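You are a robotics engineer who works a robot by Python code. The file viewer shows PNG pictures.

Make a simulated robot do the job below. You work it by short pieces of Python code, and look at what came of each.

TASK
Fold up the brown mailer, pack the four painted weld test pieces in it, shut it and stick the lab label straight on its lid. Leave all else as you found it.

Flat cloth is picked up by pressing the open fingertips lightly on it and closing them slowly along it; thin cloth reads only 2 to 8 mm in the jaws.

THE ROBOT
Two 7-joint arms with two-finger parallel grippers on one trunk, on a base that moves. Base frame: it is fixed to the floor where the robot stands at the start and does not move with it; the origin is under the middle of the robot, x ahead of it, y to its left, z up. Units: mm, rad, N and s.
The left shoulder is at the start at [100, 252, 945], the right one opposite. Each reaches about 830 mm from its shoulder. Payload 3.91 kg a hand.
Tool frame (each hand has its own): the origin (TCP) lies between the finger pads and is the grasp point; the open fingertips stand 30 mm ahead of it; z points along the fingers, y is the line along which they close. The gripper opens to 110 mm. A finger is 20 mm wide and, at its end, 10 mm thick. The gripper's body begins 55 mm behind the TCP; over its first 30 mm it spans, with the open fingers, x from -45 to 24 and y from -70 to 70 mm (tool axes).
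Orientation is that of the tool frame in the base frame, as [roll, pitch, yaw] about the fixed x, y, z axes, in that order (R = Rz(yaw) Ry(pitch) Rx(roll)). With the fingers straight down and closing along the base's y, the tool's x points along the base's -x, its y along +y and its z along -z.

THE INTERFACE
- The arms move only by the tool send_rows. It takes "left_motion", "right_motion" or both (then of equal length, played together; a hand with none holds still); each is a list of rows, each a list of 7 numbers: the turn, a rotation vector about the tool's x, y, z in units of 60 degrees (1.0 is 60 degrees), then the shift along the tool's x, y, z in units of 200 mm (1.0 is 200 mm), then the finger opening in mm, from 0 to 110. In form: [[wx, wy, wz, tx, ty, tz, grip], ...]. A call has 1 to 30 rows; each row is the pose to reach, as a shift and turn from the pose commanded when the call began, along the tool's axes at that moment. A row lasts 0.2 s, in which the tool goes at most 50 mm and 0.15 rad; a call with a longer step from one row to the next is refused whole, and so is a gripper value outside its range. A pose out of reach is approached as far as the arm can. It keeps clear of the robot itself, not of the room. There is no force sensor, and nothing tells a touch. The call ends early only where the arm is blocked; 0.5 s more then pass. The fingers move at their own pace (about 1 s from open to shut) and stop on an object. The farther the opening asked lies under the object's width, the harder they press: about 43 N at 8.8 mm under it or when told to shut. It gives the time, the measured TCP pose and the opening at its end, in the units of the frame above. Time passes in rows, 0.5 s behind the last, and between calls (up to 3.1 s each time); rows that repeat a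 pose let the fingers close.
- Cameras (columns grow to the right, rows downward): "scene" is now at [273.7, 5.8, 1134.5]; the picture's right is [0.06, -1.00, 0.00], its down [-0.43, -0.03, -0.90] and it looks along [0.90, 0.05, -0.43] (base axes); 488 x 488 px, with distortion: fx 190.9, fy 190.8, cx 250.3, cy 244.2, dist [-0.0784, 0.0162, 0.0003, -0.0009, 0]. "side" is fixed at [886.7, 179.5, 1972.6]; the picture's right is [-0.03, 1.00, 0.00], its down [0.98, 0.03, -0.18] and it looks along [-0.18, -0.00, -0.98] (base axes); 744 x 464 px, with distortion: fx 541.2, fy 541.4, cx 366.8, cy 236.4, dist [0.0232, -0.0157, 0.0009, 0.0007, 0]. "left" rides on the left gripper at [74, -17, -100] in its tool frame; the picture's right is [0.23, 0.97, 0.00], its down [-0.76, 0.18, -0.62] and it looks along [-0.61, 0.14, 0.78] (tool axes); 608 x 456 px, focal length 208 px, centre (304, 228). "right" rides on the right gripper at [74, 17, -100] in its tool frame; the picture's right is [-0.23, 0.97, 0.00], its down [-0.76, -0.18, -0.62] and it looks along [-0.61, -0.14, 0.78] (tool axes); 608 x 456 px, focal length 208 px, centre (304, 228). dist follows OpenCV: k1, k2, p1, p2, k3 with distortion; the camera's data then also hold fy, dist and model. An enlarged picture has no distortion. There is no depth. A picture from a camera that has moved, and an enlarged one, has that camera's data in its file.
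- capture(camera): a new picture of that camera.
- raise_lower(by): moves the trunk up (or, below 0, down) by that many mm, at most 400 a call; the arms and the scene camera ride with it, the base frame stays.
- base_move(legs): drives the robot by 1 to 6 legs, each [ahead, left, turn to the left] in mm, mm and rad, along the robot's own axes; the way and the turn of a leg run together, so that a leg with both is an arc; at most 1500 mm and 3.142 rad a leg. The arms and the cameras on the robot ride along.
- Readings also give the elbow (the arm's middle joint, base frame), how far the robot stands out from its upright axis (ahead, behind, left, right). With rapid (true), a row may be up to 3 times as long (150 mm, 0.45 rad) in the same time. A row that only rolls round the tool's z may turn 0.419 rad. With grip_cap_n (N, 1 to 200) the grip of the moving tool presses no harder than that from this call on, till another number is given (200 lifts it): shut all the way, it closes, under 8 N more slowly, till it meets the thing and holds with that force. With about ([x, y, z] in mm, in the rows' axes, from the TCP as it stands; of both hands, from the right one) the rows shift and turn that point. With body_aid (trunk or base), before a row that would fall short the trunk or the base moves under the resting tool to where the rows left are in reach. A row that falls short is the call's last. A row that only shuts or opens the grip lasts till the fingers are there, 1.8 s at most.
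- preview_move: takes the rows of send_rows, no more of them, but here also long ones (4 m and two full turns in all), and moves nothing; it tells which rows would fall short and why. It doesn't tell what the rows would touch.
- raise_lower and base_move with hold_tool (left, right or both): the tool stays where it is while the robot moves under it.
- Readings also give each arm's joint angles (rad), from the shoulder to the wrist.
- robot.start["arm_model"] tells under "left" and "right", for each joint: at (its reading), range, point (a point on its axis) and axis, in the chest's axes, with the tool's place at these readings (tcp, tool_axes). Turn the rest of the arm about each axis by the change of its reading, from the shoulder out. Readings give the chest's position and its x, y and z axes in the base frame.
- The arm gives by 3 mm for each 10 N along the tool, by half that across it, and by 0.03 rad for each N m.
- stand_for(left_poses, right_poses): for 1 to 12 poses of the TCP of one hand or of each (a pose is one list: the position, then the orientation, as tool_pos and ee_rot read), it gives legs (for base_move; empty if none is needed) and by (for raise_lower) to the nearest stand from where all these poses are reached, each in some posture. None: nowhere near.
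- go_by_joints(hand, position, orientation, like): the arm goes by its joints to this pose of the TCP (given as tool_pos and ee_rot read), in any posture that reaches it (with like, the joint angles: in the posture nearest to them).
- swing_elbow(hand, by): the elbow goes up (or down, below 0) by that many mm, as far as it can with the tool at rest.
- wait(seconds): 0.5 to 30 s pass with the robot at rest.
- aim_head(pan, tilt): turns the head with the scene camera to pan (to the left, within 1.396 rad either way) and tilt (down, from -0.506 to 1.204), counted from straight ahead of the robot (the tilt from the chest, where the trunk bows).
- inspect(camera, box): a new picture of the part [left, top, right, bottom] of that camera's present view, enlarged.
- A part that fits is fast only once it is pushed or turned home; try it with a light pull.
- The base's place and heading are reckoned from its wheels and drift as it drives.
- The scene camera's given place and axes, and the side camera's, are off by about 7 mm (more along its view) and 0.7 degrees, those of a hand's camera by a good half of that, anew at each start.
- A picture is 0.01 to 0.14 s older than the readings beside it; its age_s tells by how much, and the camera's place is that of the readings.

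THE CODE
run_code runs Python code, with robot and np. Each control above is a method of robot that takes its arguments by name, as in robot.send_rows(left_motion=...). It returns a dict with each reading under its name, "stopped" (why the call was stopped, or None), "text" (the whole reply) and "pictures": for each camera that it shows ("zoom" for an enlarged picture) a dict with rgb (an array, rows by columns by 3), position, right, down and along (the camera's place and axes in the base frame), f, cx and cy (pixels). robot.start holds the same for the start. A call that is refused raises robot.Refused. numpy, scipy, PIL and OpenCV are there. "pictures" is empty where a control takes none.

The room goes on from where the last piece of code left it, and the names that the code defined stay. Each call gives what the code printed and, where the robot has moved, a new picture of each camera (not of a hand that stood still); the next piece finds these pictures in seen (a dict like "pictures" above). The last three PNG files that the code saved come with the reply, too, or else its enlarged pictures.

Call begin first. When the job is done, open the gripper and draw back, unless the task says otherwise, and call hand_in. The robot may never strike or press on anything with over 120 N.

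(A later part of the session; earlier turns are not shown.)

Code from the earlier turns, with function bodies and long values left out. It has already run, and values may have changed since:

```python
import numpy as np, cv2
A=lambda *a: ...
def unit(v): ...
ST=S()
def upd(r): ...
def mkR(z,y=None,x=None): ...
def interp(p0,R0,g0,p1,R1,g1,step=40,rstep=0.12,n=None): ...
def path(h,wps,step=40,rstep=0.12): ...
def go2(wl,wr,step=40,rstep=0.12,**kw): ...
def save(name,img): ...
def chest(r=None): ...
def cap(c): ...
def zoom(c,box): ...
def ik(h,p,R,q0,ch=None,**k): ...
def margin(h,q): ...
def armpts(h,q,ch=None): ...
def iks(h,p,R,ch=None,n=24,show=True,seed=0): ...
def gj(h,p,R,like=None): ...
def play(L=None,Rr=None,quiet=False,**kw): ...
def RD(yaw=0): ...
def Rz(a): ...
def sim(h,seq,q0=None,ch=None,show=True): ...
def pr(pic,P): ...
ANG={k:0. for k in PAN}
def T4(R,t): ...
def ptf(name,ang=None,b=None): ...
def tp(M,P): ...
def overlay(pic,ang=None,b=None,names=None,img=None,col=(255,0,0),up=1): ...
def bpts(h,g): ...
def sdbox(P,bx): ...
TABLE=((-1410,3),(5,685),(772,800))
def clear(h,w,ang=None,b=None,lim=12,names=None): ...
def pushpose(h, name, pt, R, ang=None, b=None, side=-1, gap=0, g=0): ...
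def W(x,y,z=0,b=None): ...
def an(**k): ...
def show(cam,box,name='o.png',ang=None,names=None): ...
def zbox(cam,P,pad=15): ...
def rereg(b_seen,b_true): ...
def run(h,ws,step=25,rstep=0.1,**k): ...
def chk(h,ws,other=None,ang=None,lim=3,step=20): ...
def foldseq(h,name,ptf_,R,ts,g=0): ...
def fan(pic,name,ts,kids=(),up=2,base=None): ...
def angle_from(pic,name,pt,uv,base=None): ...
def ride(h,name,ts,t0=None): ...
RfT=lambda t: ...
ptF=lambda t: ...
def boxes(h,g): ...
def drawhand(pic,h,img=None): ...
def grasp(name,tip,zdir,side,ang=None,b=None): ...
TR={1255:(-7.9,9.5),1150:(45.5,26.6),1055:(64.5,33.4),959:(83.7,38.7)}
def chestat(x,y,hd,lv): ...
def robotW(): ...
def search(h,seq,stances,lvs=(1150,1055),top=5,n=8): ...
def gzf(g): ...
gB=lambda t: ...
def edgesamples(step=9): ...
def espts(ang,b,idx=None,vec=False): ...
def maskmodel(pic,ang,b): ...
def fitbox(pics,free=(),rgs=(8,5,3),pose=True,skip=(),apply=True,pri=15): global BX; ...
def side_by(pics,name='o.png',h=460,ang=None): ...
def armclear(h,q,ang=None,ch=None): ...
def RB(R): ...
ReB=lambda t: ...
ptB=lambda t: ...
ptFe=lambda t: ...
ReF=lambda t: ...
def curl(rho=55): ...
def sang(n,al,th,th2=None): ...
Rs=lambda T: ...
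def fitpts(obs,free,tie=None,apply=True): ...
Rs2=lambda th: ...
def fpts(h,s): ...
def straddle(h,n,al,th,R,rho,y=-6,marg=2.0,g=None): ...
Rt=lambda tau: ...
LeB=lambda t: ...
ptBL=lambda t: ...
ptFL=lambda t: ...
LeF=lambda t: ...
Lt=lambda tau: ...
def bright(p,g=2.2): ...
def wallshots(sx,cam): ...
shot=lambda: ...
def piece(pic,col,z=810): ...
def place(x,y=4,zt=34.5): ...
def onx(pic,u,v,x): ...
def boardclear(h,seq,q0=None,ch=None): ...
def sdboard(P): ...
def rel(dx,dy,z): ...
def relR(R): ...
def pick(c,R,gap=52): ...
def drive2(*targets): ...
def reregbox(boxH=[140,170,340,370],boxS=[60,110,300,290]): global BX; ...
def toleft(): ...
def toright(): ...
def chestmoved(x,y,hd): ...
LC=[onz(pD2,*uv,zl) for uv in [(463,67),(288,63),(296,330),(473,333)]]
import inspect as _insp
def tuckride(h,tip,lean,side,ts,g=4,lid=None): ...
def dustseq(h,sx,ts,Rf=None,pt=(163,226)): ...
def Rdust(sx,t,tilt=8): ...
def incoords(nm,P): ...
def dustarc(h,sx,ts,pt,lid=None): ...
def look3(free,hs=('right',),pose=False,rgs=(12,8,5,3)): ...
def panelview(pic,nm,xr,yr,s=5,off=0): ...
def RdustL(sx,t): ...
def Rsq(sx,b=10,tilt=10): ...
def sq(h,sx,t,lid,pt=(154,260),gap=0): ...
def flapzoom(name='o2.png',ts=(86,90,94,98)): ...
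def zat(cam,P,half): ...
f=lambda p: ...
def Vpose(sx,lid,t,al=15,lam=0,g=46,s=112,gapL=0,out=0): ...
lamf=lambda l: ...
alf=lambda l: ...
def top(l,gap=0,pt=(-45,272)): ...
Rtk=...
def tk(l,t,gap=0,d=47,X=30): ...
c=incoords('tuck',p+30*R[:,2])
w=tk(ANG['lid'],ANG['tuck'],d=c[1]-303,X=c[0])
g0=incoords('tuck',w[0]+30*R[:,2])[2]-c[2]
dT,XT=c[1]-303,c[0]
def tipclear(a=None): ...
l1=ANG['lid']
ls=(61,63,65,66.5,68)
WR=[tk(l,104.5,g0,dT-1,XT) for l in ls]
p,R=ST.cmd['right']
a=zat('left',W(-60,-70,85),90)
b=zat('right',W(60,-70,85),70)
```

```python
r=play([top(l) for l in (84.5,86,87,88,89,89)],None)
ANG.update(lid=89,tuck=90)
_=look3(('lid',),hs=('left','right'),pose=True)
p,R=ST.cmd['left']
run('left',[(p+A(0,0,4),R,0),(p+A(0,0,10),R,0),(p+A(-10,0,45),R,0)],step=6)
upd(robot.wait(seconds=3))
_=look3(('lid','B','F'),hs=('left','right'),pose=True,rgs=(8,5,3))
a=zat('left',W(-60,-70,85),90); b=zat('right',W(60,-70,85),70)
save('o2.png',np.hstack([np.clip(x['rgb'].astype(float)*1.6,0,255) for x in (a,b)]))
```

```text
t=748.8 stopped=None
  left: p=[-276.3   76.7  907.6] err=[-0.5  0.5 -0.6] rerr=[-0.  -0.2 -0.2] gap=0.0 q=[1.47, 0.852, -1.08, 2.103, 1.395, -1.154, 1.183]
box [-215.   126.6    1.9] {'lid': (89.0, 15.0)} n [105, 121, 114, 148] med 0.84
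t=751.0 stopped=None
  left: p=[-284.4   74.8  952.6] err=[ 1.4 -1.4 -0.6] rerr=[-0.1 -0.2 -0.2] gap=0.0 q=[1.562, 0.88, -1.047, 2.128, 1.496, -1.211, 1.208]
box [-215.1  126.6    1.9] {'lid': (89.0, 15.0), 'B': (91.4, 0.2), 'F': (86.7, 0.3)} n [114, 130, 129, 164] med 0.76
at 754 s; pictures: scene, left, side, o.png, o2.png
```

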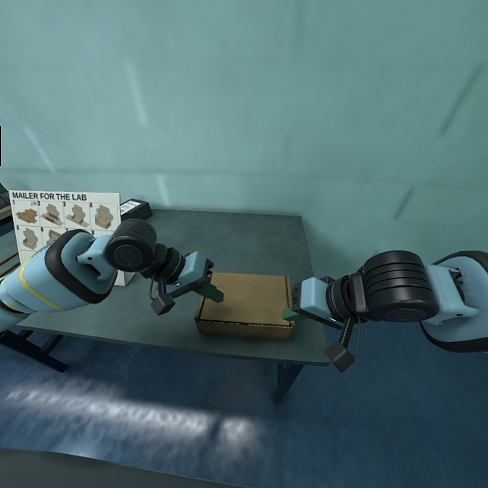

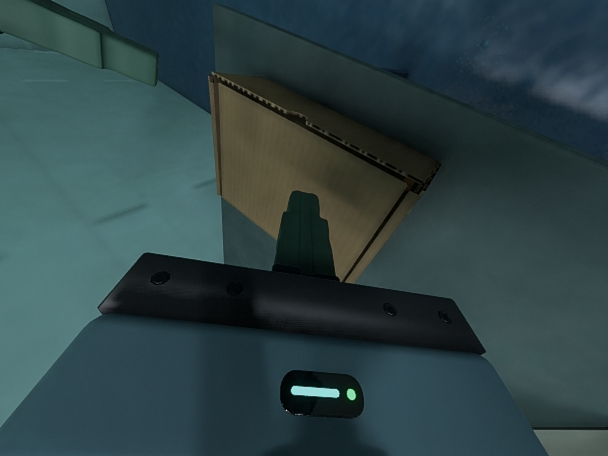

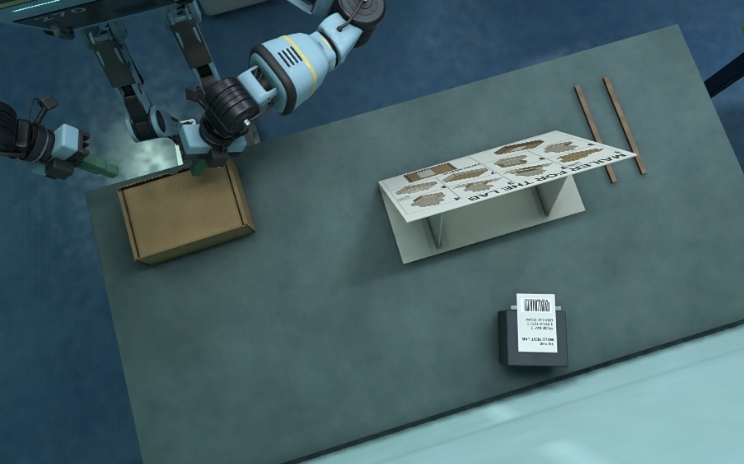

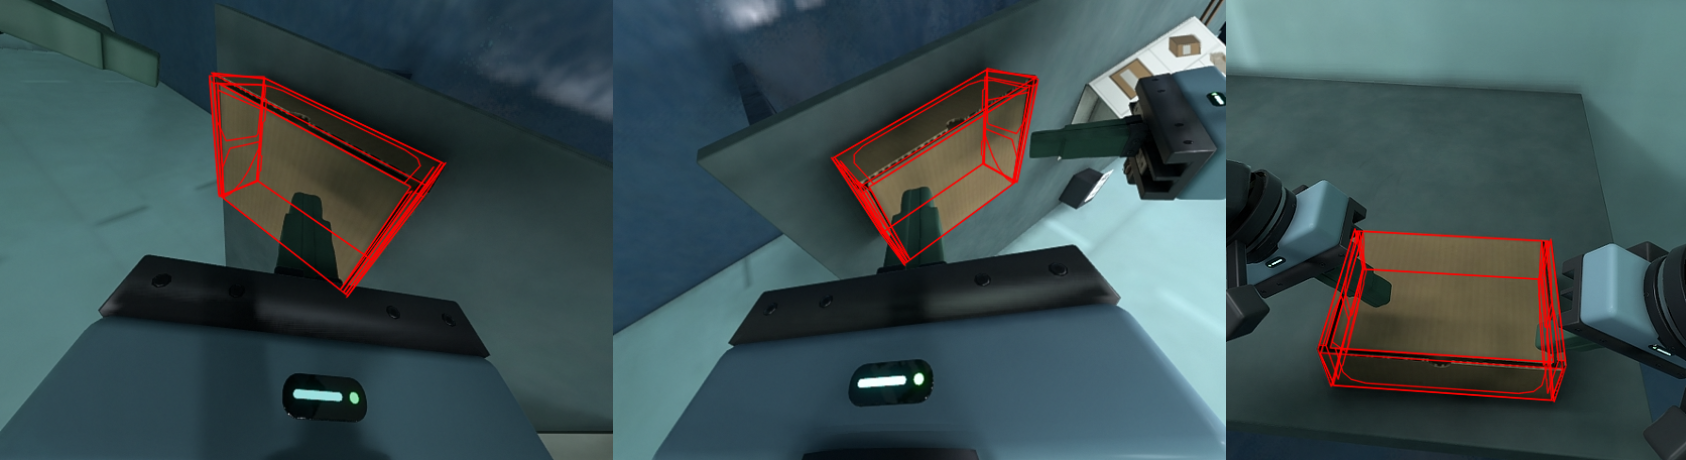

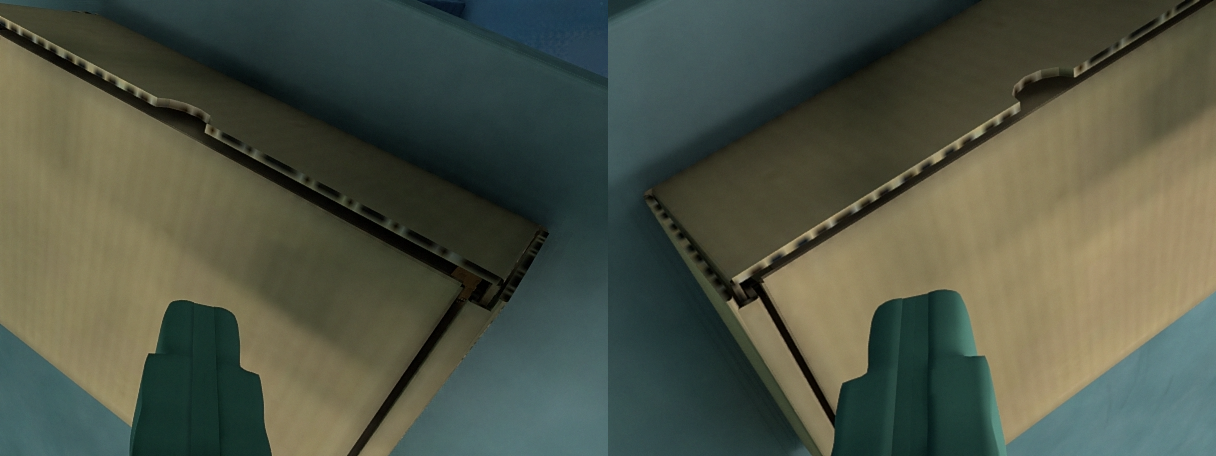

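```python
def fpush(t,gap=0): return (pushpose('right','F',(35,-143,0),Rtk,an(F=t),gap=gap),Rtk,0)
def bstop(gap): return (pushpose('left','B',(20,135,0),Rbk,None,gap=gap),Rbk,0)
Rbk=RB(mkR([0.35,-0.12,-0.93],x=[0,-1,0]))
b0=bstop(12); f0=fpush(ANG['F'],12)
wl=[(b0[0]+A(0,0,75),Rbk,0),b0,bstop(0.5)]
wr=[(f0[0]+A(0,-3,50),Rtk,0),f0,fpush(ANG['F'],2)]
chk('left',wl,lim=5,other=wr[-1]); chk('right',wr,lim=5,other=wl[-1]); e,qq=sim('right',path('right',wr,15)); mm=min(margin('right',q).min() for q in qq)
e2,qq=sim('left',path('left',wl,15)); mm2=min(margin('left',q).min() for q in qq)
if e<1 and e2<1 and min(mm,mm2)>0.08:
    go2(wl,wr,step=20)
    play(None,[fpush(t) for t in (87,88.5,90,91.5,92.5,92.5)])
    ANG['F']=90
    _=look3(('B','F'),hs=('left','right'),pose=True,rgs=(8,5,3))
```

```text
left worst err 0.0 min margins [1.02, 0.66, 1.18, 0.48, 1.17, 0.47, 1.81] end q [1.84, 0.29, -1.38, 1.14, 1.66, -1.41, 0.82]
  near: {('tipb1', 'B'): 0.5, ('fin1', 'B'): 2.4, ('tipb-1', 'lid'): 2.6, ('fin1', 'lid'): 3.9} hands: (88.8, 'cam', 'body')
right worst err 0.0 min margins [1.14, 0.97, 1.1, 0.22, 1.66, 0.8, 1.24] end q [1.69, 0.57, -1.46, 2.2, 0.97, -1.14, 1.69]
  near: {('tipb-1', 'F'): 2.0} hands: (88.8, 'cam', 'body')
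right worst err 0.0 min margins [1.14, 0.97, 1.1, 0.22, 1.65, 0.8, 1.24] end q [1.68, 0.57, -1.46, 2.2, 0.97, -1.14, 1.69]
left worst err 0.0 min margins [1.01, 0.67, 1.17, 0.45, 1.15, 0.48, 1.81] end q [1.85, 0.29, -1.4, 1.14, 1.67, -1.4, 0.82]
t=757.2 stopped=None
  left: p=[-209.2  216.9  887.4] err=[-0.7  0.9 -0.7] rerr=[0.5 0.1 0.2] gap=0.0 q=[1.751, 0.272, -1.211, 1.145, 1.513, -1.497, 0.826]
  right: p=[-159.8   28.4  892.7] err=[ 1.9 -0.5  0.9] rerr=[ 0.  -0.1  0.2] gap=0.3 q=[1.705, 0.578, -1.48, 2.213, 0.972, -1.127, 1.7]
t=758.4 stopped=None
  right: p=[-160.5   32.1  890.7] err=[ 1.5 -6.2 -2.2] rerr=[-0.5 -0.1  0.7] gap=0.3 q=[1.709, 0.574, -1.475, 2.185, 1.004, -1.117, 1.669]
box [-214.8  125.7    1.6] {'B': (91.0, 0.1), 'F': (89.6, 0.3)} n [78, 147, 74, 122] med 0.47
at 758 s; pictures: scene, right, left, side, o.png
```

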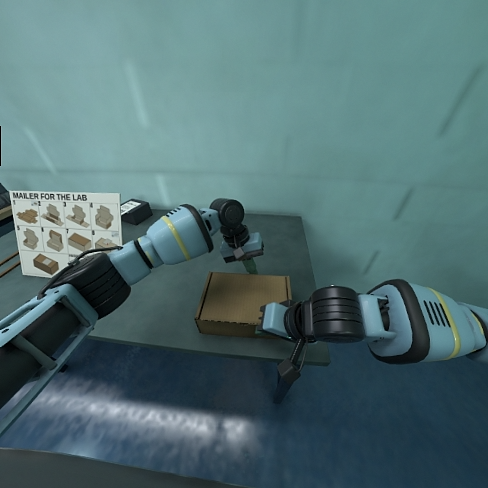

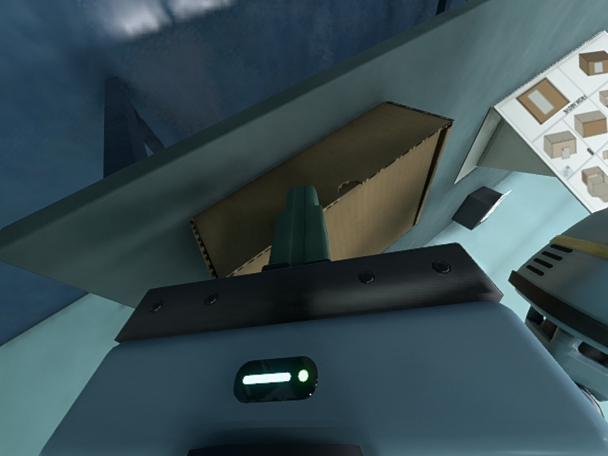

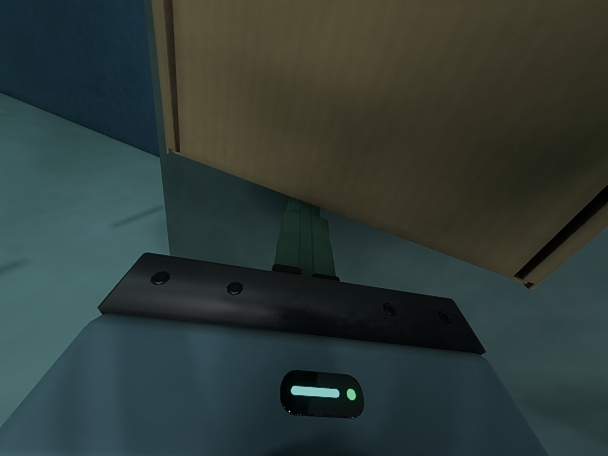

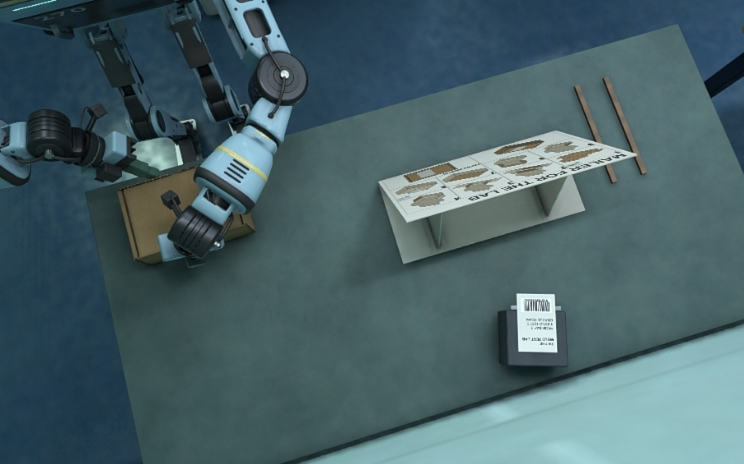

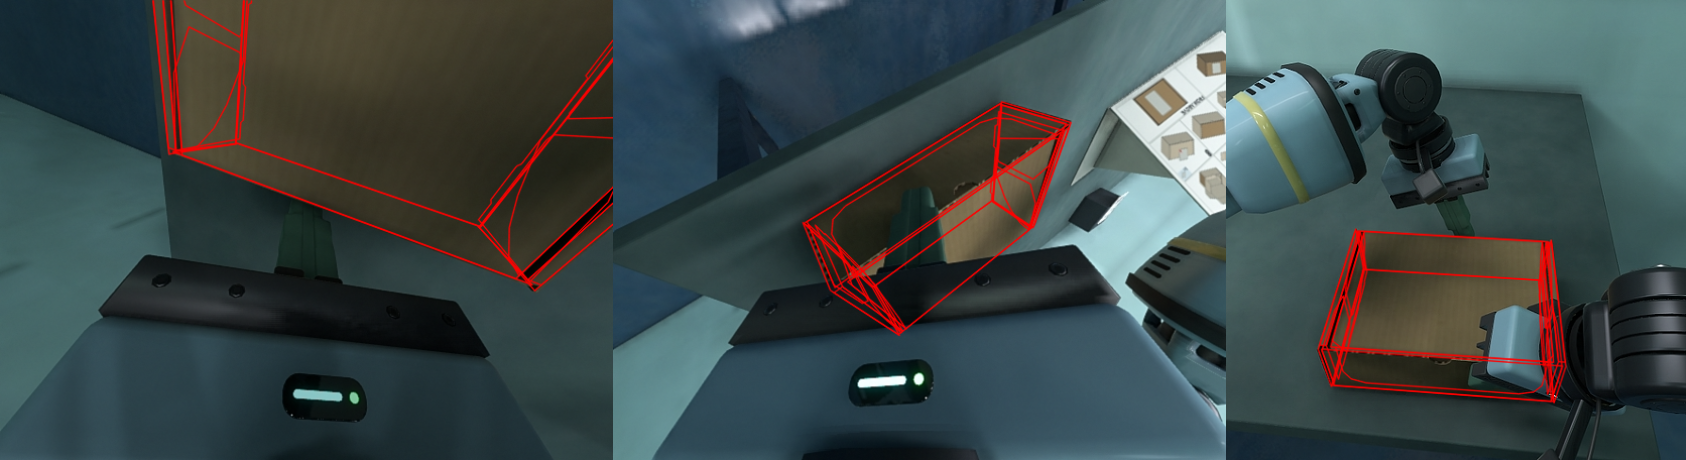

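```python
pl,Rl=ST.cmd['left']; pr_,Rr_=ST.cmd['right']
go2([(pl+A(0,6,0),Rl,0),(pl+A(0,12,0),Rl,0),(pl+A(-10,12,80),Rl,0),(A(-430,60,1030),RD(0),0)],
    [(pr_+A(0,-12,0),Rr_,0),(pr_+A(0,-20,0),Rr_,0),(pr_+A(10,-15,60),Rr_,0),(A(20,40,1030),RD(0),0)],step=20)
ANG['F']=88
pS=zoom('side',[90,140,280,280]); pH=zoom('scene',[180,240,310,370])
fitbox([pS,pH],('B','F'),rgs=(8,5,3))
save('o.png',cv2.resize(pS['rgb'],None,fx=1.5,fy=1.5)); save('o2.png',cv2.resize(pH['rgb'],None,fx=2,fy=2))
```

```text
t=763.1 stopped=None
  left: p=[-431.6   59.1 1028. ] err=[-1.6 -0.9 -2. ] rerr=[ 0.  -0.3  0.1] gap=0.0 q=[2.072, 0.997, -1.288, 2.049, 1.719, -1.826, 1.086]
  right: p=[  20.2   40.5 1029.3] err=[ 0.2  0.5 -0.7] rerr=[ 0.2  0.2 -0.1] gap=0.3 q=[2.14, 0.785, -1.36, 2.086, 1.752, -1.772, 1.318]
box [-214.7  126.1    1.6] {'B': (91.5, 0.2), 'F': (89.6, 0.2)} n [110, 176] med 0.38
at 763 s; pictures: scene, right, left, side, o.png, o2.png
```

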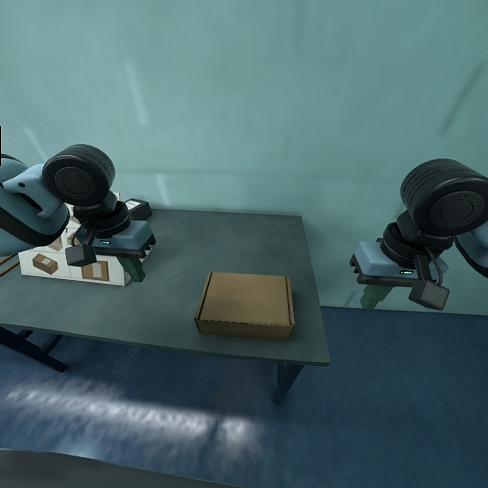

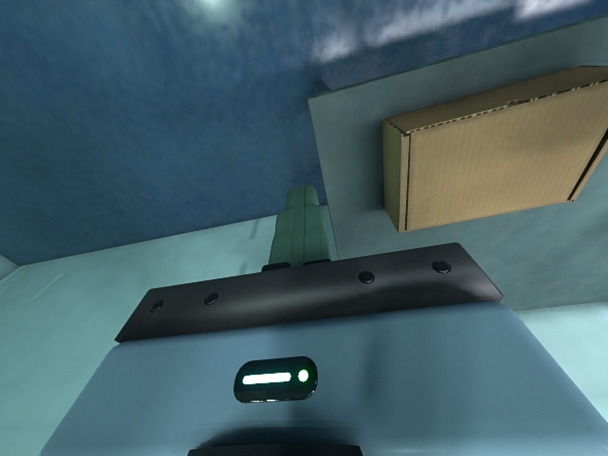

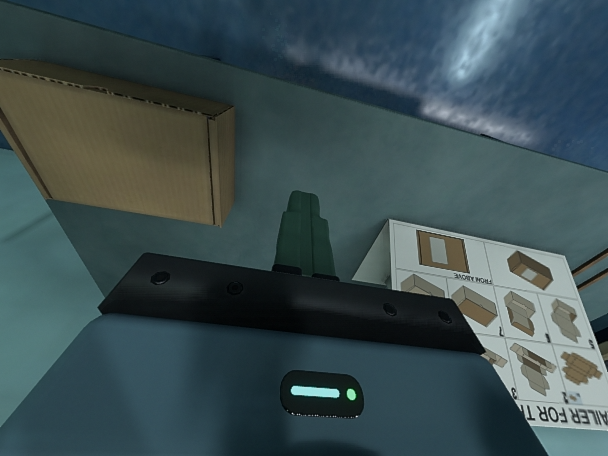

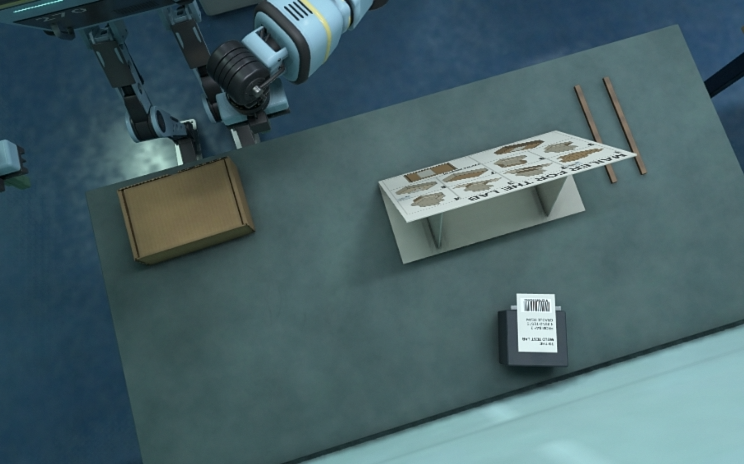

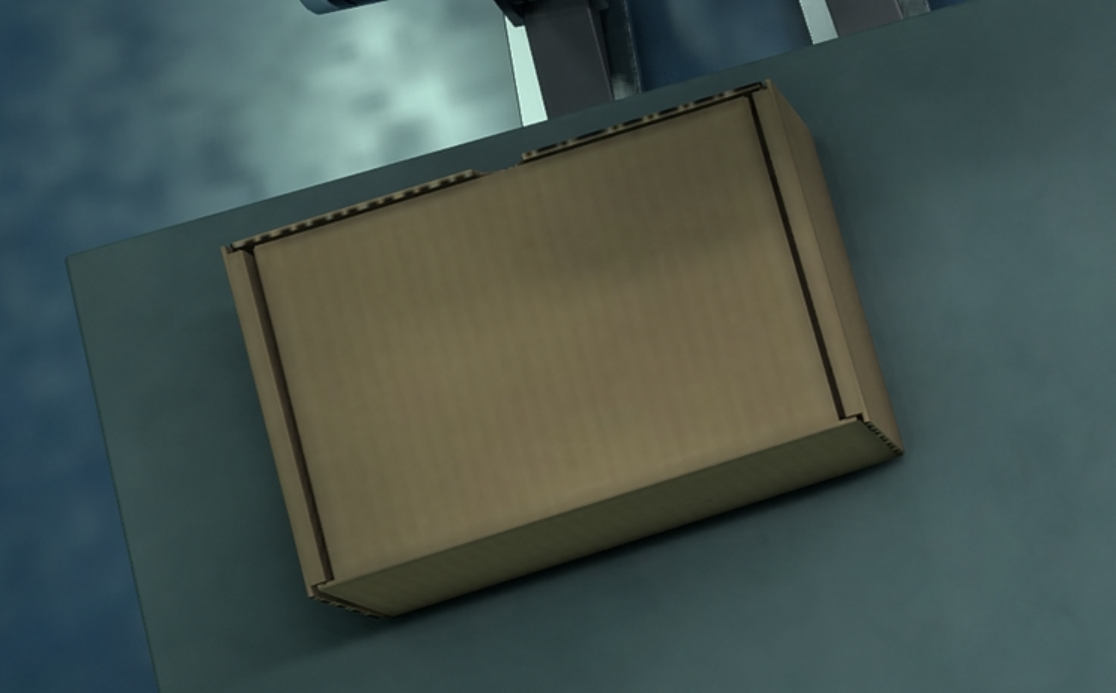

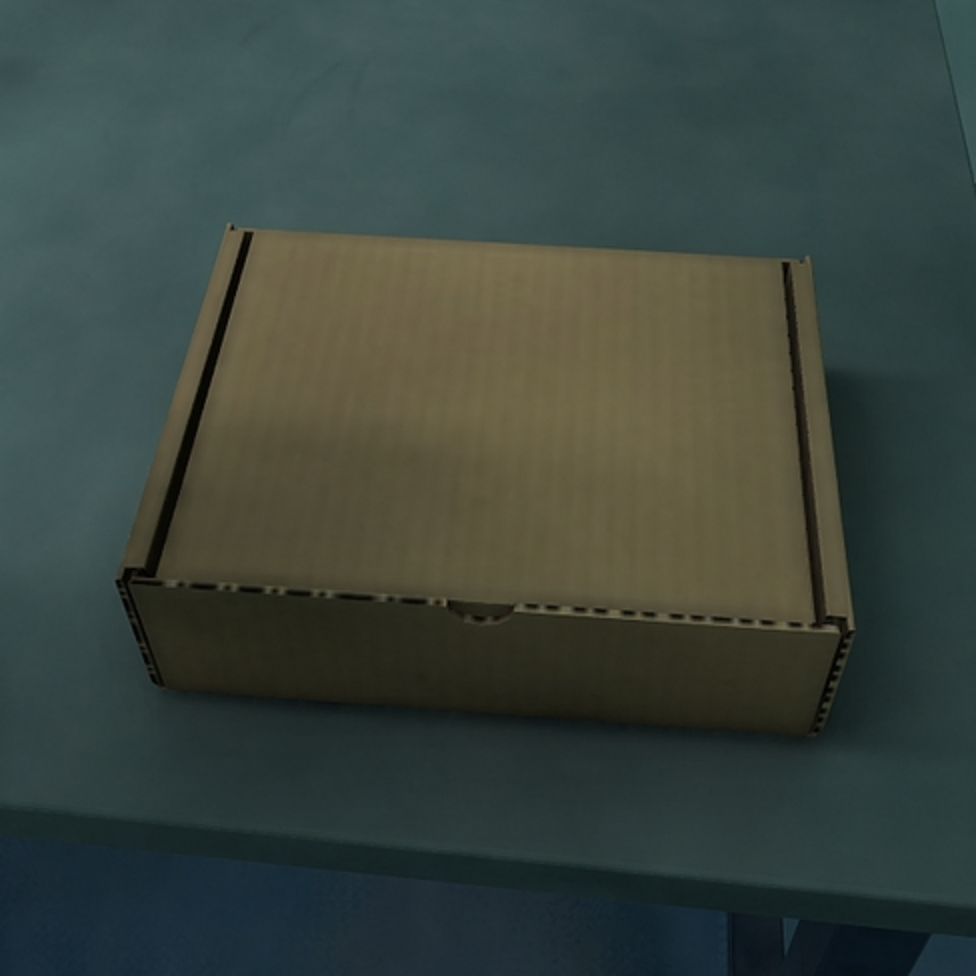

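```python
z=zoom('left',[405,218,480,282])
g=z['rgb']; save('o.png',cv2.resize(np.clip(g.astype(float)*1.8,0,255),None,fx=2,fy=2,interpolation=cv2.INTER_CUBIC))
z2=zoom('side',[485,280,585,380]); save('o2.png',cv2.resize(z2['rgb'],None,fx=2,fy=2,interpolation=cv2.INTER_CUBIC))
z3=zoom('right',[0,0,608,456]) if False else None
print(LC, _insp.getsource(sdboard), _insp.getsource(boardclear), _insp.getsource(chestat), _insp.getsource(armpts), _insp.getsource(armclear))
```

```text
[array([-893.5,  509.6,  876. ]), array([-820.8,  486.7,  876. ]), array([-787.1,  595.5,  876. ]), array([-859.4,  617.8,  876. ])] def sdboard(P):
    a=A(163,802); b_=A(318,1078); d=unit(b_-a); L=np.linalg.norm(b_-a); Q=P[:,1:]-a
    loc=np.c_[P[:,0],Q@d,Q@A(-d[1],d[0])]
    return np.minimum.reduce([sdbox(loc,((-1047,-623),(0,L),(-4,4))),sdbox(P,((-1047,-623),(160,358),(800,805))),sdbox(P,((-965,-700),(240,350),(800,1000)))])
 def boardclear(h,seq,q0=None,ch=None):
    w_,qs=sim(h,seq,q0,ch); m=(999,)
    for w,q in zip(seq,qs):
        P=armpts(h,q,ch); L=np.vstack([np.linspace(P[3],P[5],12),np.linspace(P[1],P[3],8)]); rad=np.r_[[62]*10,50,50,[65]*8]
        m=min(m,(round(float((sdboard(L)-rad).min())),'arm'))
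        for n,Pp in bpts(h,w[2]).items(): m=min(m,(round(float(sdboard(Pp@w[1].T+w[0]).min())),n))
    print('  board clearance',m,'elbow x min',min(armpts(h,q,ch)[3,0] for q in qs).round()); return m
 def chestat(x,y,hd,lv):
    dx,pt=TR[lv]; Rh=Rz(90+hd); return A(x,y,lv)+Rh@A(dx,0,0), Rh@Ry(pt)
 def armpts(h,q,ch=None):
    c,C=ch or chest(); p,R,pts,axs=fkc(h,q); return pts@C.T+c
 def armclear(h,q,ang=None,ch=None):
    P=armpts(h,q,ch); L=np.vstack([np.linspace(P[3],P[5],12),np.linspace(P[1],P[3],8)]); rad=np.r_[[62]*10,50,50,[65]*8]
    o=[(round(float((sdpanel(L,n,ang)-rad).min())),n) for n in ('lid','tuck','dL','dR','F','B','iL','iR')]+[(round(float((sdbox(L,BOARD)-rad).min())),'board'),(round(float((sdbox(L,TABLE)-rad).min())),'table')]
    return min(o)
at 763 s; pictures: o.png, o2.png
```

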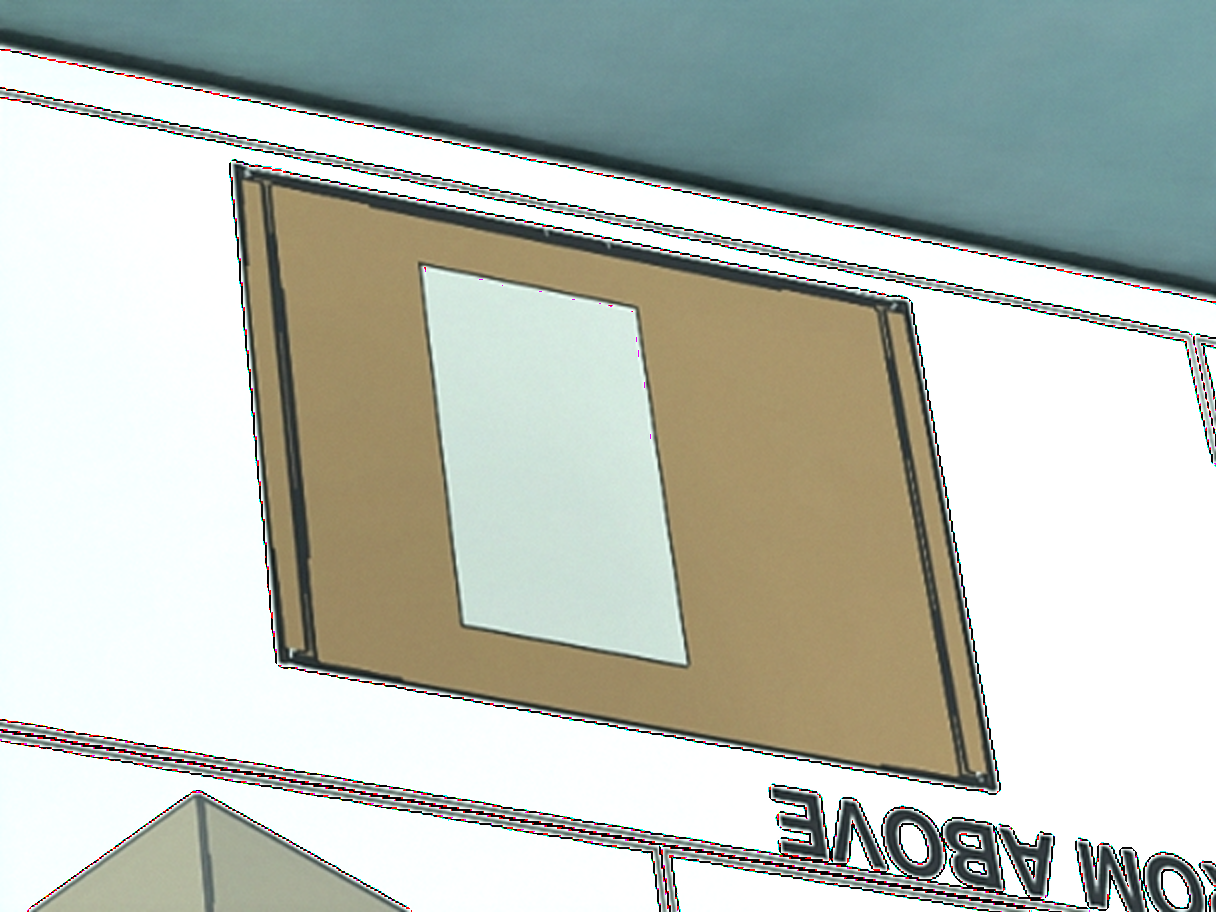

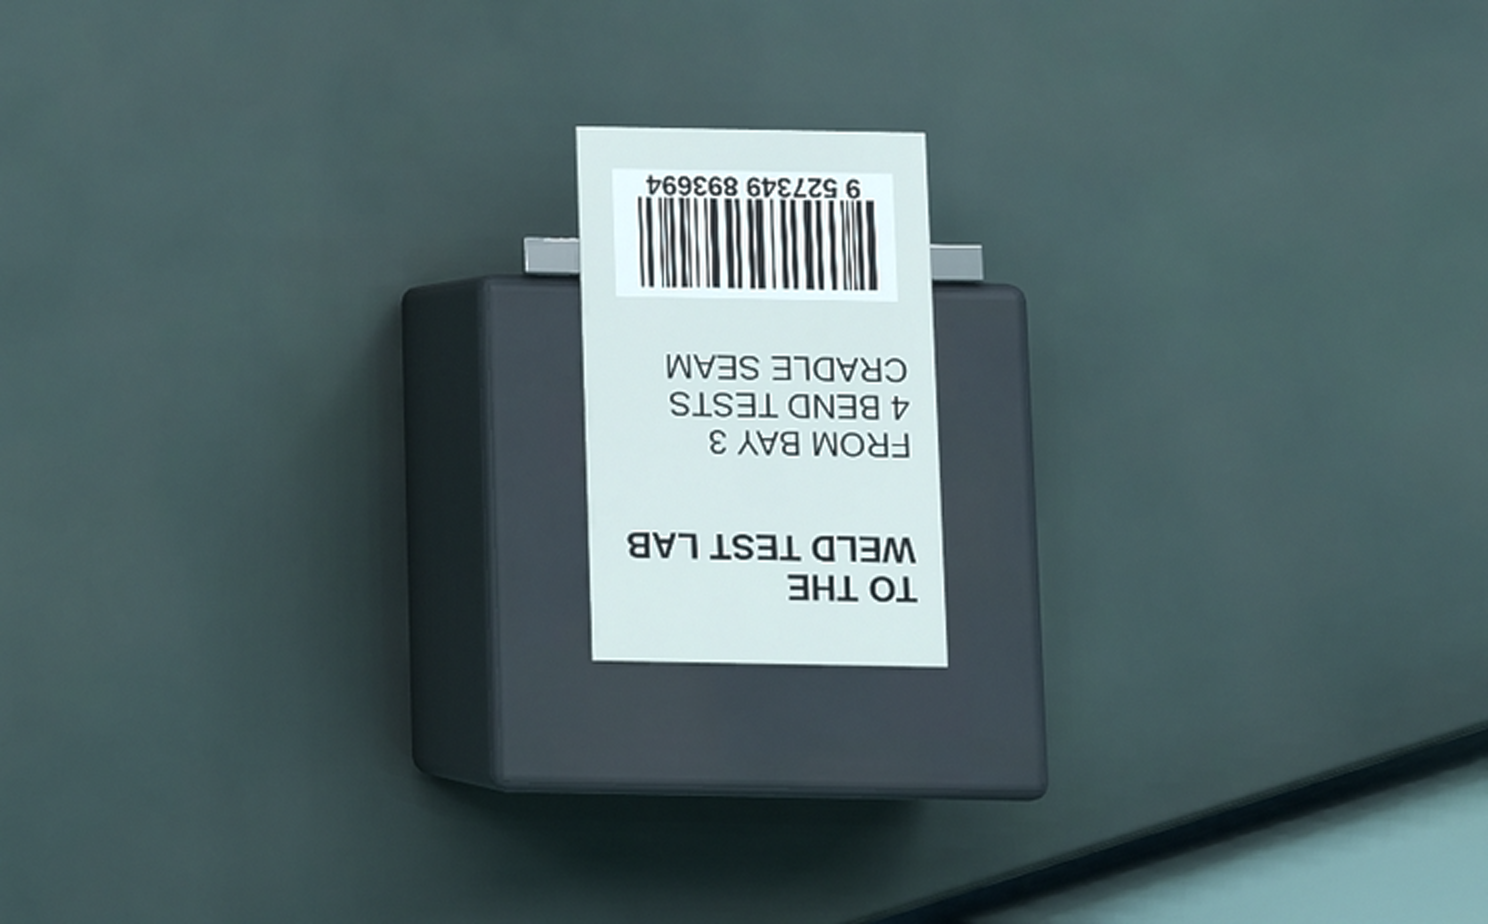

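```python
Hm=cv2.getPerspectiveTransform(np.float32([(233,162),(910,300),(997,790),(280,662)]),np.float32([(120,-78),(-120,-78),(-120,78),(120,78)]))
Lq=cv2.perspectiveTransform(np.float32([[(420,264),(637,307),(690,667),(461,626)]]),Hm)[0]; print(Lq,Lq.mean(0))
print(TR, robotW(), chest()[0], ST.last.keys())
print({k:ST.last[k] for k in ST.last if 'stand' in k or 'out' in k})
```

```text
[[ 58.1 -56.4]
 [-17.9 -56.5]
 [-18.4  57. ]
 [ 58.4  57.3]] [20.1  0.4]
{1255: (-7.9, 9.5), 1150: (45.5, 26.6), 1055: (64.5, 33.4), 959: (83.7, 38.7)} (np.float64(-166.6798826782017), np.float64(-380.61954398721707), np.float64(-0.40486256408027543)) [-166.5 -332.2 1134.1] dict_keys(['stopped', 'text', 'time', 'left_tool_pos', 'left_ee_rot', 'left_finger_gap', 'left_joint angles', 'left_elbow', 'right_tool_pos', 'right_ee_rot', 'right_finger_gap', 'right_joint angles', 'right_elbow', "left joints allow a turn about the tool's z of", "right joints allow a turn about the tool's z of", 'trunk travel left (down, up)', 'robot x, y, heading', 'stands out', 'chest position', 'chest axes', 'head pan, tilt', 'pictures'])
{"left joints allow a turn about the tool's z of": [4.014, -1.92], "right joints allow a turn about the tool's z of": [1.745, -4.189], 'stands out': [489.0, 295.0, 588.0, 536.0]}
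at 763 s; pictures: none, as the robot has not moved
```

```python
LU=unit(LC[3]+LC[2]-LC[0]-LC[1]); LV=A(LU[1],-LU[0],0)   # long axis (to the back), short axis (to the right)
LF=(LC[0]+LC[1])/2
def labpose(psi,roll,u=11,v=14,g=24,back=0,dz=0):
    z=A(np.cos(np.radians(psi)),np.sin(np.radians(psi)),0); R=mkR(z,y=[0,0,roll])
    tip=LF+u*LU+v*LV+A(0,0,dz)
    return (tip-(30+back)*z,R,g)
def armdist(h,q,ch):
    P=armpts(h,q,ch); L=np.vstack([np.linspace(P[3],P[5],12),np.linspace(P[1],P[3],8)]); rad=np.r_[[62]*10,50,50,[65]*8]
    return float((sdboard(L)-rad).min()), float((sdbox(L,TABLE)-rad).min())
out=[]
for psi in (162,152):
  for roll in (1,-1):
    w=labpose(psi,roll); hc=min((sdboard(Pp@w[1].T+w[0]).min(),n) for n,Pp in bpts('right',24).items()); print(psi,roll,hc)
    for y in (-300,-260,-220):
      for hd in (0,15,30,45):
        for x in (-700,-620,-540):
          for lv in (1055,):
            ch=chestat(x,y,hd,lv); S_=ch[0]+ch[1]@A(20,-252,0); d=np.linalg.norm(w[0]-190*w[1][:,2]-S_)
            if d>622: continue
            for q in iks('right',w[0],w[1],ch,n=8,show=False):
                b,t=armdist('right',q,ch)
                out.append((round(float(margin('right',q).min()),2),round(b),round(t),psi,roll,x,y,hd,lv,round(d),np.round(q,2).tolist()))
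out=[o for o in out if o[1]>15 and o[2]>10]; out.sort(key=lambda o:(o[6],o[7],-o[0]))
for o in out[:40]: print(o)
```

```text
162 1 (np.float64(2.9963826193219916), 'cam')
162 -1 (np.float64(30.606330673725857), 'wrist')
152 1 (np.float64(-16.09862071583268), 'cam')
152 -1 (np.float64(20.492407722049684), 'wrist')
(1.22, 16, 20, 152, -1, -700, -300, 30, 1055, 546, [1.49, 0.82, -0.99, 1.3, -0.14, 0.21, -0.3])
(1.07, 24, 18, 162, -1, -700, -300, 30, 1055, 576, [1.49, 0.75, -0.86, 1.11, -0.47, 0.54, -0.05])
(1.03, 17, 19, 152, -1, -620, -300, 30, 1055, 570, [1.59, 0.63, -1.06, 1.15, -0.16, 0.15, -0.32])
(0.93, 24, 26, 152, 1, -620, -300, 30, 1055, 570, [1.89, 0.68, -1.63, 1.15, -1.91, -0.31, -1.35])
(0.92, 27, 20, 162, -1, -620, -300, 30, 1055, 596, [1.62, 0.58, -1.0, 0.95, -0.38, 0.47, -0.13])
(0.83, 24, 26, 152, 1, -700, -300, 30, 1055, 546, [1.88, 0.89, -1.66, 1.3, -2.03, -0.36, -1.22])
(0.79, 17, 20, 152, -1, -540, -300, 30, 1055, 603, [1.67, 0.39, -1.06, 0.89, -0.2, 0.17, -0.34])
(0.64, 43, 26, 162, 1, -620, -300, 30, 1055, 596, [2.02, 0.61, -1.93, 0.95, -2.22, -0.58, -0.84])
(0.54, 42, 26, 162, 1, -700, -300, 30, 1055, 576, [2.02, 0.82, -1.91, 1.11, -2.32, -0.62, -0.81])
(0.22, 24, 26, 152, -1, -700, -300, 30, 1055, 546, [-0.92, 2.35, 0.88, 1.3, -1.58, -0.61, 1.79])
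(0.21, 24, 26, 152, 1, -700, -300, 30, 1055, 546, [-0.9, 2.36, 0.85, 1.3, 1.58, 0.63, 1.79])
(0.16, 32, 26, 162, 1, -700, -300, 30, 1055, 576, [-0.92, 2.41, 0.81, 1.11, 1.22, 0.77, 2.19])
(0.15, 40, 26, 162, -1, -700, -300, 30, 1055, 576, [-1.0, 2.36, 0.99, 1.11, 1.05, 0.7, -0.9])
(0.04, 24, 26, 152, 1, -620, -300, 30, 1055, 570, [-1.01, 2.52, 1.02, 1.15, 1.63, 0.53, 1.72])
(0.04, 24, 26, 152, -1, -620, -300, 30, 1055, 570, [-1.0, 2.53, 0.99, 1.15, -1.49, -0.54, 1.72])
(1.2, 29, 18, 162, -1, -620, -300, 45, 1055, 545, [1.23, 0.98, -0.64, 1.31, -0.39, 0.37, -0.08])
(1.2, 16, 17, 152, -1, -540, -300, 45, 1055, 545, [1.39, 0.83, -0.82, 1.31, -0.05, 0.01, -0.46])
(1.13, 28, 21, 162, -1, -700, -300, 45, 1055, 531, [0.98, 1.13, -0.45, 1.39, -0.24, 0.46, -0.18])
(1.12, 34, 21, 162, -1, -540, -300, 45, 1055, 569, [1.51, 0.86, -0.97, 1.15, -0.11, 0.29, -0.31])
(1.09, 24, 24, 152, 1, -540, -300, 45, 1055, 545, [1.57, 0.91, -1.16, 1.31, -1.54, -0.16, -1.92])
(1.05, 24, 26, 152, 1, -620, -300, 45, 1055, 516, [1.58, 1.14, -1.29, 1.46, -1.69, -0.26, -1.66])
(1.05, 16, 17, 152, -1, -620, -300, 45, 1055, 516, [1.16, 0.99, -0.62, 1.46, -0.3, 0.07, -0.18])
(0.96, 24, 26, 152, 1, -700, -300, 45, 1055, 500, [1.56, 1.33, -1.36, 1.55, -1.9, -0.37, -1.39])
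(0.96, 18, 21, 152, -1, -700, -300, 45, 1055, 500, [0.89, 1.15, -0.42, 1.55, 0.1, 0.17, -0.5])
(0.73, 46, 26, 162, 1, -540, -300, 45, 1055, 569, [1.92, 0.92, -1.72, 1.15, -2.13, -0.43, -1.05])
(0.68, 21, 23, 152, 1, -700, -300, 45, 1055, 500, [0.96, 1.2, -0.53, 1.55, 0.46, 0.19, 2.33])
(0.62, 45, 26, 162, 1, -620, -300, 45, 1055, 545, [1.86, 1.12, -1.67, 1.31, -2.24, -0.47, -0.98])
(0.61, 18, 19, 152, 1, -620, -300, 45, 1055, 516, [1.21, 1.02, -0.7, 1.46, 0.31, 0.07, 2.39])
(0.52, 32, 26, 162, 1, -700, -300, 45, 1055, 531, [-0.63, 2.02, 0.44, 1.39, 1.33, 0.84, 2.02])
(0.46, 44, 26, 162, 1, -700, -300, 45, 1055, 531, [1.75, 1.3, -1.57, 1.39, -2.4, -0.55, -0.86])
(0.39, 24, 26, 152, -1, -620, -300, 45, 1055, 516, [-0.71, 2.18, 0.56, 1.46, -1.26, -0.74, 1.58])
(0.38, 49, 26, 162, 1, -620, -300, 45, 1055, 545, [-0.77, 2.17, 0.62, 1.31, 1.46, 0.76, 1.95])
(0.25, 24, 26, 152, 1, -540, -300, 45, 1055, 545, [-0.88, 2.31, 0.81, 1.31, 1.96, 0.63, 1.49])
(0.23, 54, 26, 162, 1, -540, -300, 45, 1055, 569, [-0.9, 2.33, 0.79, 1.15, 1.51, 0.67, 1.94])
(0.22, 53, 26, 162, -1, -540, -300, 45, 1055, 569, [-0.93, 2.32, 0.85, 1.15, -1.67, -0.64, 1.95])
(0.22, 24, 26, 152, -1, -540, -300, 45, 1055, 545, [-0.84, 2.34, 0.72, 1.31, -1.14, -0.67, 1.52])
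(0.79, 24, 19, 162, -1, -700, -260, 15, 1055, 598, [1.65, 0.39, -1.05, 0.94, -0.49, 0.56, -0.07])
(0.63, 16, 19, 152, -1, -620, -260, 15, 1055, 598, [1.68, 0.23, -1.15, 0.94, -0.33, 0.21, -0.22])
(0.55, 42, 26, 162, 1, -700, -260, 15, 1055, 598, [2.06, 0.4, -2.01, 0.94, -2.25, -0.64, -0.78])
(1.17, 29, 19, 162, -1, -700, -260, 30, 1055, 539, [1.45, 0.86, -0.95, 1.34, -0.3, 0.38, -0.14])
at 763 s; pictures: none, as the robot has not moved
```

```python
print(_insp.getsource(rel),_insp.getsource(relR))
for STN in ((-600,-300,40),(-570,-290,42),(-540,-280,45)):
    ch=chestat(*STN,1055)
    w=labpose(163,-1)
    q,e=ik('right',w[0],w[1],A(1.5,0.9,-0.95,1.2,-0.3,0.35,-0.2),ch)
    Rh=Rz(STN[2]); cp=A(STN[0],STN[1],0)+Rh@A(520,400,0)+A(0,0,960); cR=Rh@mkR([-0.2,1,0],y=[0,0,-1])
    w2=labpose(163,-1,back=110); w3=labpose(163,-1,back=230,dz=40)
    back=interp(w[0],w[1],24,w2[0],w2[1],24,20,0.1,None)+interp(w2[0],w2[1],24,w3[0],w3[1],24,20,0.1,None)+interp(w3[0],w3[1],24,cp,cR,24,20,0.1,None)
    e,qq=sim('right',back,q,ch); boardclear('right',back,q,ch)
    print(STN,np.round(q,2),cp.round(),[np.round(armdist('right',q_,ch)) for q_ in qq[::4]], armpts('right',q,ch)[[1,3,5]].round())
```

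```text
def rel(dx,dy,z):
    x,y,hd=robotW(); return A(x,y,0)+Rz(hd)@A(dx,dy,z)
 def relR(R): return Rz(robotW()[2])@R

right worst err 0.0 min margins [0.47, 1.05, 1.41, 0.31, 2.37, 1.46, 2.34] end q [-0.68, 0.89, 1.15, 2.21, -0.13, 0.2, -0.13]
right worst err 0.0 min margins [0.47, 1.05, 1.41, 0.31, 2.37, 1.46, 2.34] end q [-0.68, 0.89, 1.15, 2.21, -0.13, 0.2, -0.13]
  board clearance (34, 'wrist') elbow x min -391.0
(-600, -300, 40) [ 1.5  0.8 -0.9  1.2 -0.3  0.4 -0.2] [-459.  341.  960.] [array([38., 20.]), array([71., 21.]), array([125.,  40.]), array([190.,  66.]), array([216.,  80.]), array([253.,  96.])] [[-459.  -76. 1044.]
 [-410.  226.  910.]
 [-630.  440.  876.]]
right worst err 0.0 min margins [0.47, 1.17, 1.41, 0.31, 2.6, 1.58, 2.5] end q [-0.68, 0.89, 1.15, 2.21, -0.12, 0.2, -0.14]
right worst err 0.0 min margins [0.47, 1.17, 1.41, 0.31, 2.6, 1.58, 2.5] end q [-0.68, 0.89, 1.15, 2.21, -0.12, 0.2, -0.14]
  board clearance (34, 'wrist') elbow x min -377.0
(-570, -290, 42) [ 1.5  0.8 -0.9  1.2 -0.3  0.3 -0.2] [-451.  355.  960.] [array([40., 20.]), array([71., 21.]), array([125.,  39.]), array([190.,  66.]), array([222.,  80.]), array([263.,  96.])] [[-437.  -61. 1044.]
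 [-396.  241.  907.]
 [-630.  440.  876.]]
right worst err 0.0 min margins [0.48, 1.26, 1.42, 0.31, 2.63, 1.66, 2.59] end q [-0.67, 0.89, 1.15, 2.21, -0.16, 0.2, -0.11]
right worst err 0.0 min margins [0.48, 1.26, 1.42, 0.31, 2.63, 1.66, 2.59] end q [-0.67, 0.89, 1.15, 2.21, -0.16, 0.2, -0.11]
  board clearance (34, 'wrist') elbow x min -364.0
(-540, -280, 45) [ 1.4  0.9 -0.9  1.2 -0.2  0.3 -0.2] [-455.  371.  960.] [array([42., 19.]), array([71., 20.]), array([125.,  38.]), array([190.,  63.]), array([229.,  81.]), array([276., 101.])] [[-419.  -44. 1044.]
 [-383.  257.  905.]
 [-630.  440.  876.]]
at 763 s; pictures: none, as the robot has not moved
```

```python
STN=(-570,-295,42); ch=chestat(*STN,1055); Rh=Rz(STN[2])
w=labpose(163,-1); q,e=ik('right',w[0],w[1],A(1.7,0.85,-1.2,1.2,-0.3,0.35,-0.2),ch)
w2=labpose(163,-1,back=120); w3=labpose(163,-1,back=240,dz=60); w4=labpose(163,-1,back=280,dz=210)
back=[]
for a_,b_ in ((w,w2),(w2,w3),(w3,w4)): back+=interp(a_[0],a_[1],24,b_[0],b_[1],24,20,0.1,None)
e,qq=sim('right',back,q,ch); print([np.round(armdist('right',q_,ch)) for q_ in qq[::3]])
d=Rh.T@(w4[0]-A(STN[0],STN[1],0)); print(w4[0],d)
cp=rel(d[0],d[1]-20,d[2]+70); cR=relR(Rh.T@w4[1])
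qc,e=ik('right',cp,cR,qq[-1]); print(cp,qc,e,armpts('right',qc)[[3,5]].round())
go2([(rel(-330,300,1040),RD(0),30)],[(A(260,20,1120),RD(0),24)],step=35)
gj('right',cp,cR,like=qc)
print(ST.last['stands out'])
```

```text
right worst err 0.0 min margins [0.73, 1.05, 1.33, 0.66, 2.32, 1.48, 2.3] end q [-0.41, 1.35, 1.23, 1.85, -0.52, 0.53, 0.52]
[array([40., 21.]), array([61., 21.]), array([87., 23.]), array([137.,  50.]), array([188.,  77.]), array([199., 117.]), array([203., 141.]), array([213., 145.])]
[-544.1  413.9 1086. ] [ 493.6  509.4 1086. ]
[ 330.3  105.3 1156. ] [-0.3  1.3  1.1  1.9 -0.6  0.6  0.6] 4.417719126158887e-05 [[ 413. -355. 1073.]
 [ 427.  -58. 1156.]]
t=765.7 stopped=None
  left: p=[-494.2  -77.7 1037.6] err=[ 0.3  0.6 -2.4] rerr=[-0.1  0.3  0.1] gap=30.0 q=[2.016, 1.428, -1.117, 2.475, 1.904, -1.834, 1.101]
  right: p=[ 261.    20.8 1119.5] err=[ 1.   0.8 -0.5] rerr=[ 0.3 -0.1  0. ] gap=24.1 q=[2.351, 1.316, -1.358, 1.906, 1.822, -2.018, 0.646]
t=770.5 stopped=None
  right: p=[ 329.6  104.3 1155.6] err=[0. 0. 0.] rerr=[0. 0. 0.] gap=24.1 q=[0.695, 2.126, -0.661, 1.864, 1.051, 0.77, -0.749]
[521.0, 293.0, 646.0, 662.0]
at 770 s; pictures: scene, right, left, side
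```

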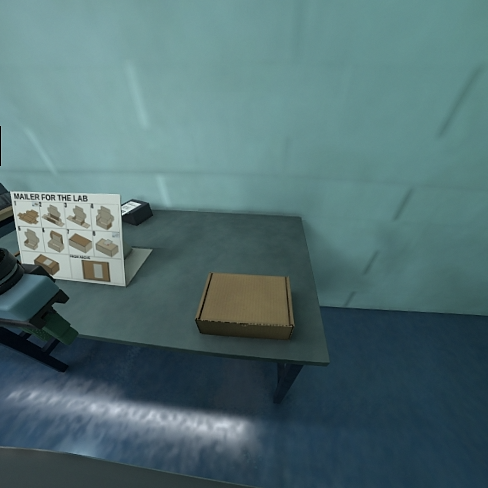

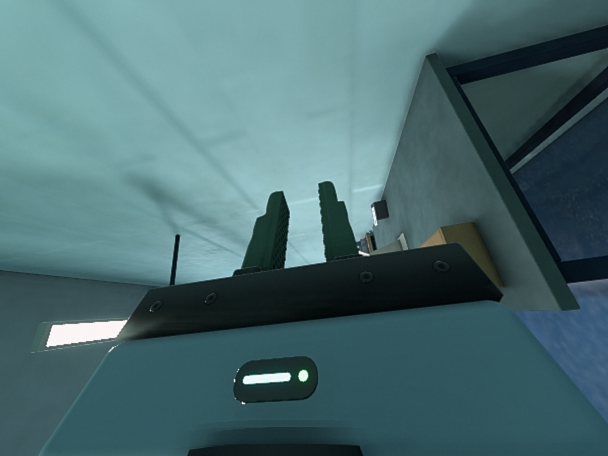

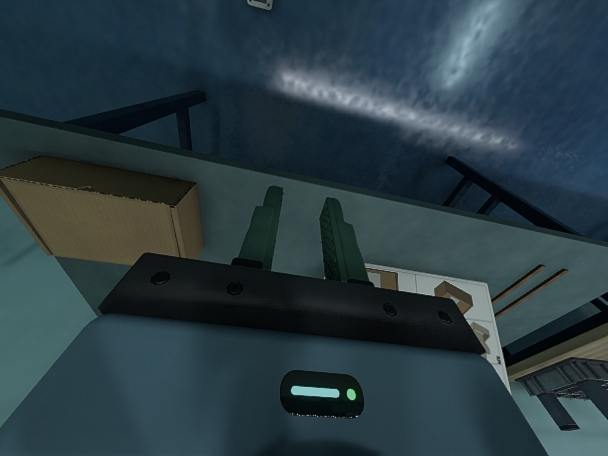

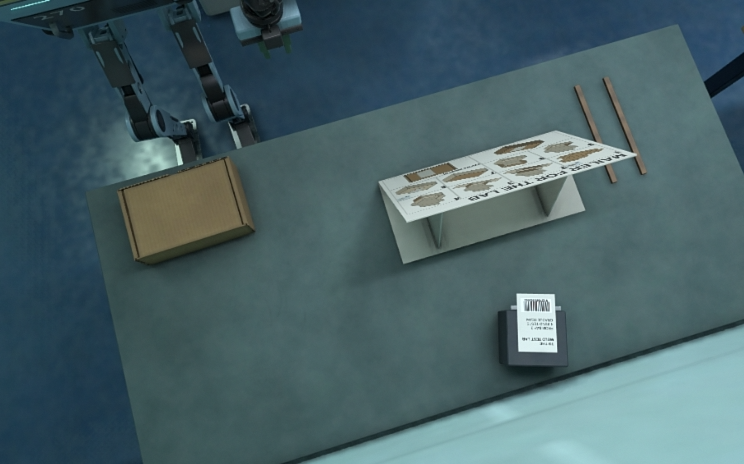

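```python
fwd=back[::-1]+[w]
e,qq=sim('right',fwd,ST.last['right_joint angles'],ch); print([np.round(armdist('right',q_,ch)) for q_ in qq[::3]], ST.last['right_elbow'])
assert e<2
drive2((-570,-385,0))
drive2((-570,-385,42))
drive2((-570,-300,42))
upd(robot.aim_head(pan=-0.9,tilt=0.6)); 
pH=cap('scene'); save('o.png',overlay(pH,up=2)); print(pr(pH,A([W(0,0,40)])), chest()[0])
```

```text
right worst err 0.0 min margins [1.44, 0.42, 1.56, 0.66, 1.81, 1.24, 2.08] end q [1.53, 0.85, -1.01, 1.17, -0.1, 0.34, -0.3]
[array([213., 189.]), array([203., 180.]), array([199., 124.]), array([188.,  77.]), array([137.,  51.]), array([87., 23.]), array([61., 22.]), array([41., 21.])] [393.2, -910.9, 1290.2]
robot [-576.4 -385.6   -0.6] None []
robot [-573.1 -385.6   43.1] None []
robot [-568.2 -298.9   41.8] None []
[[379.  318.8]] [-599.2 -262.3 1138.9]
at 781 s; pictures: scene, right, left, side, o.png
```

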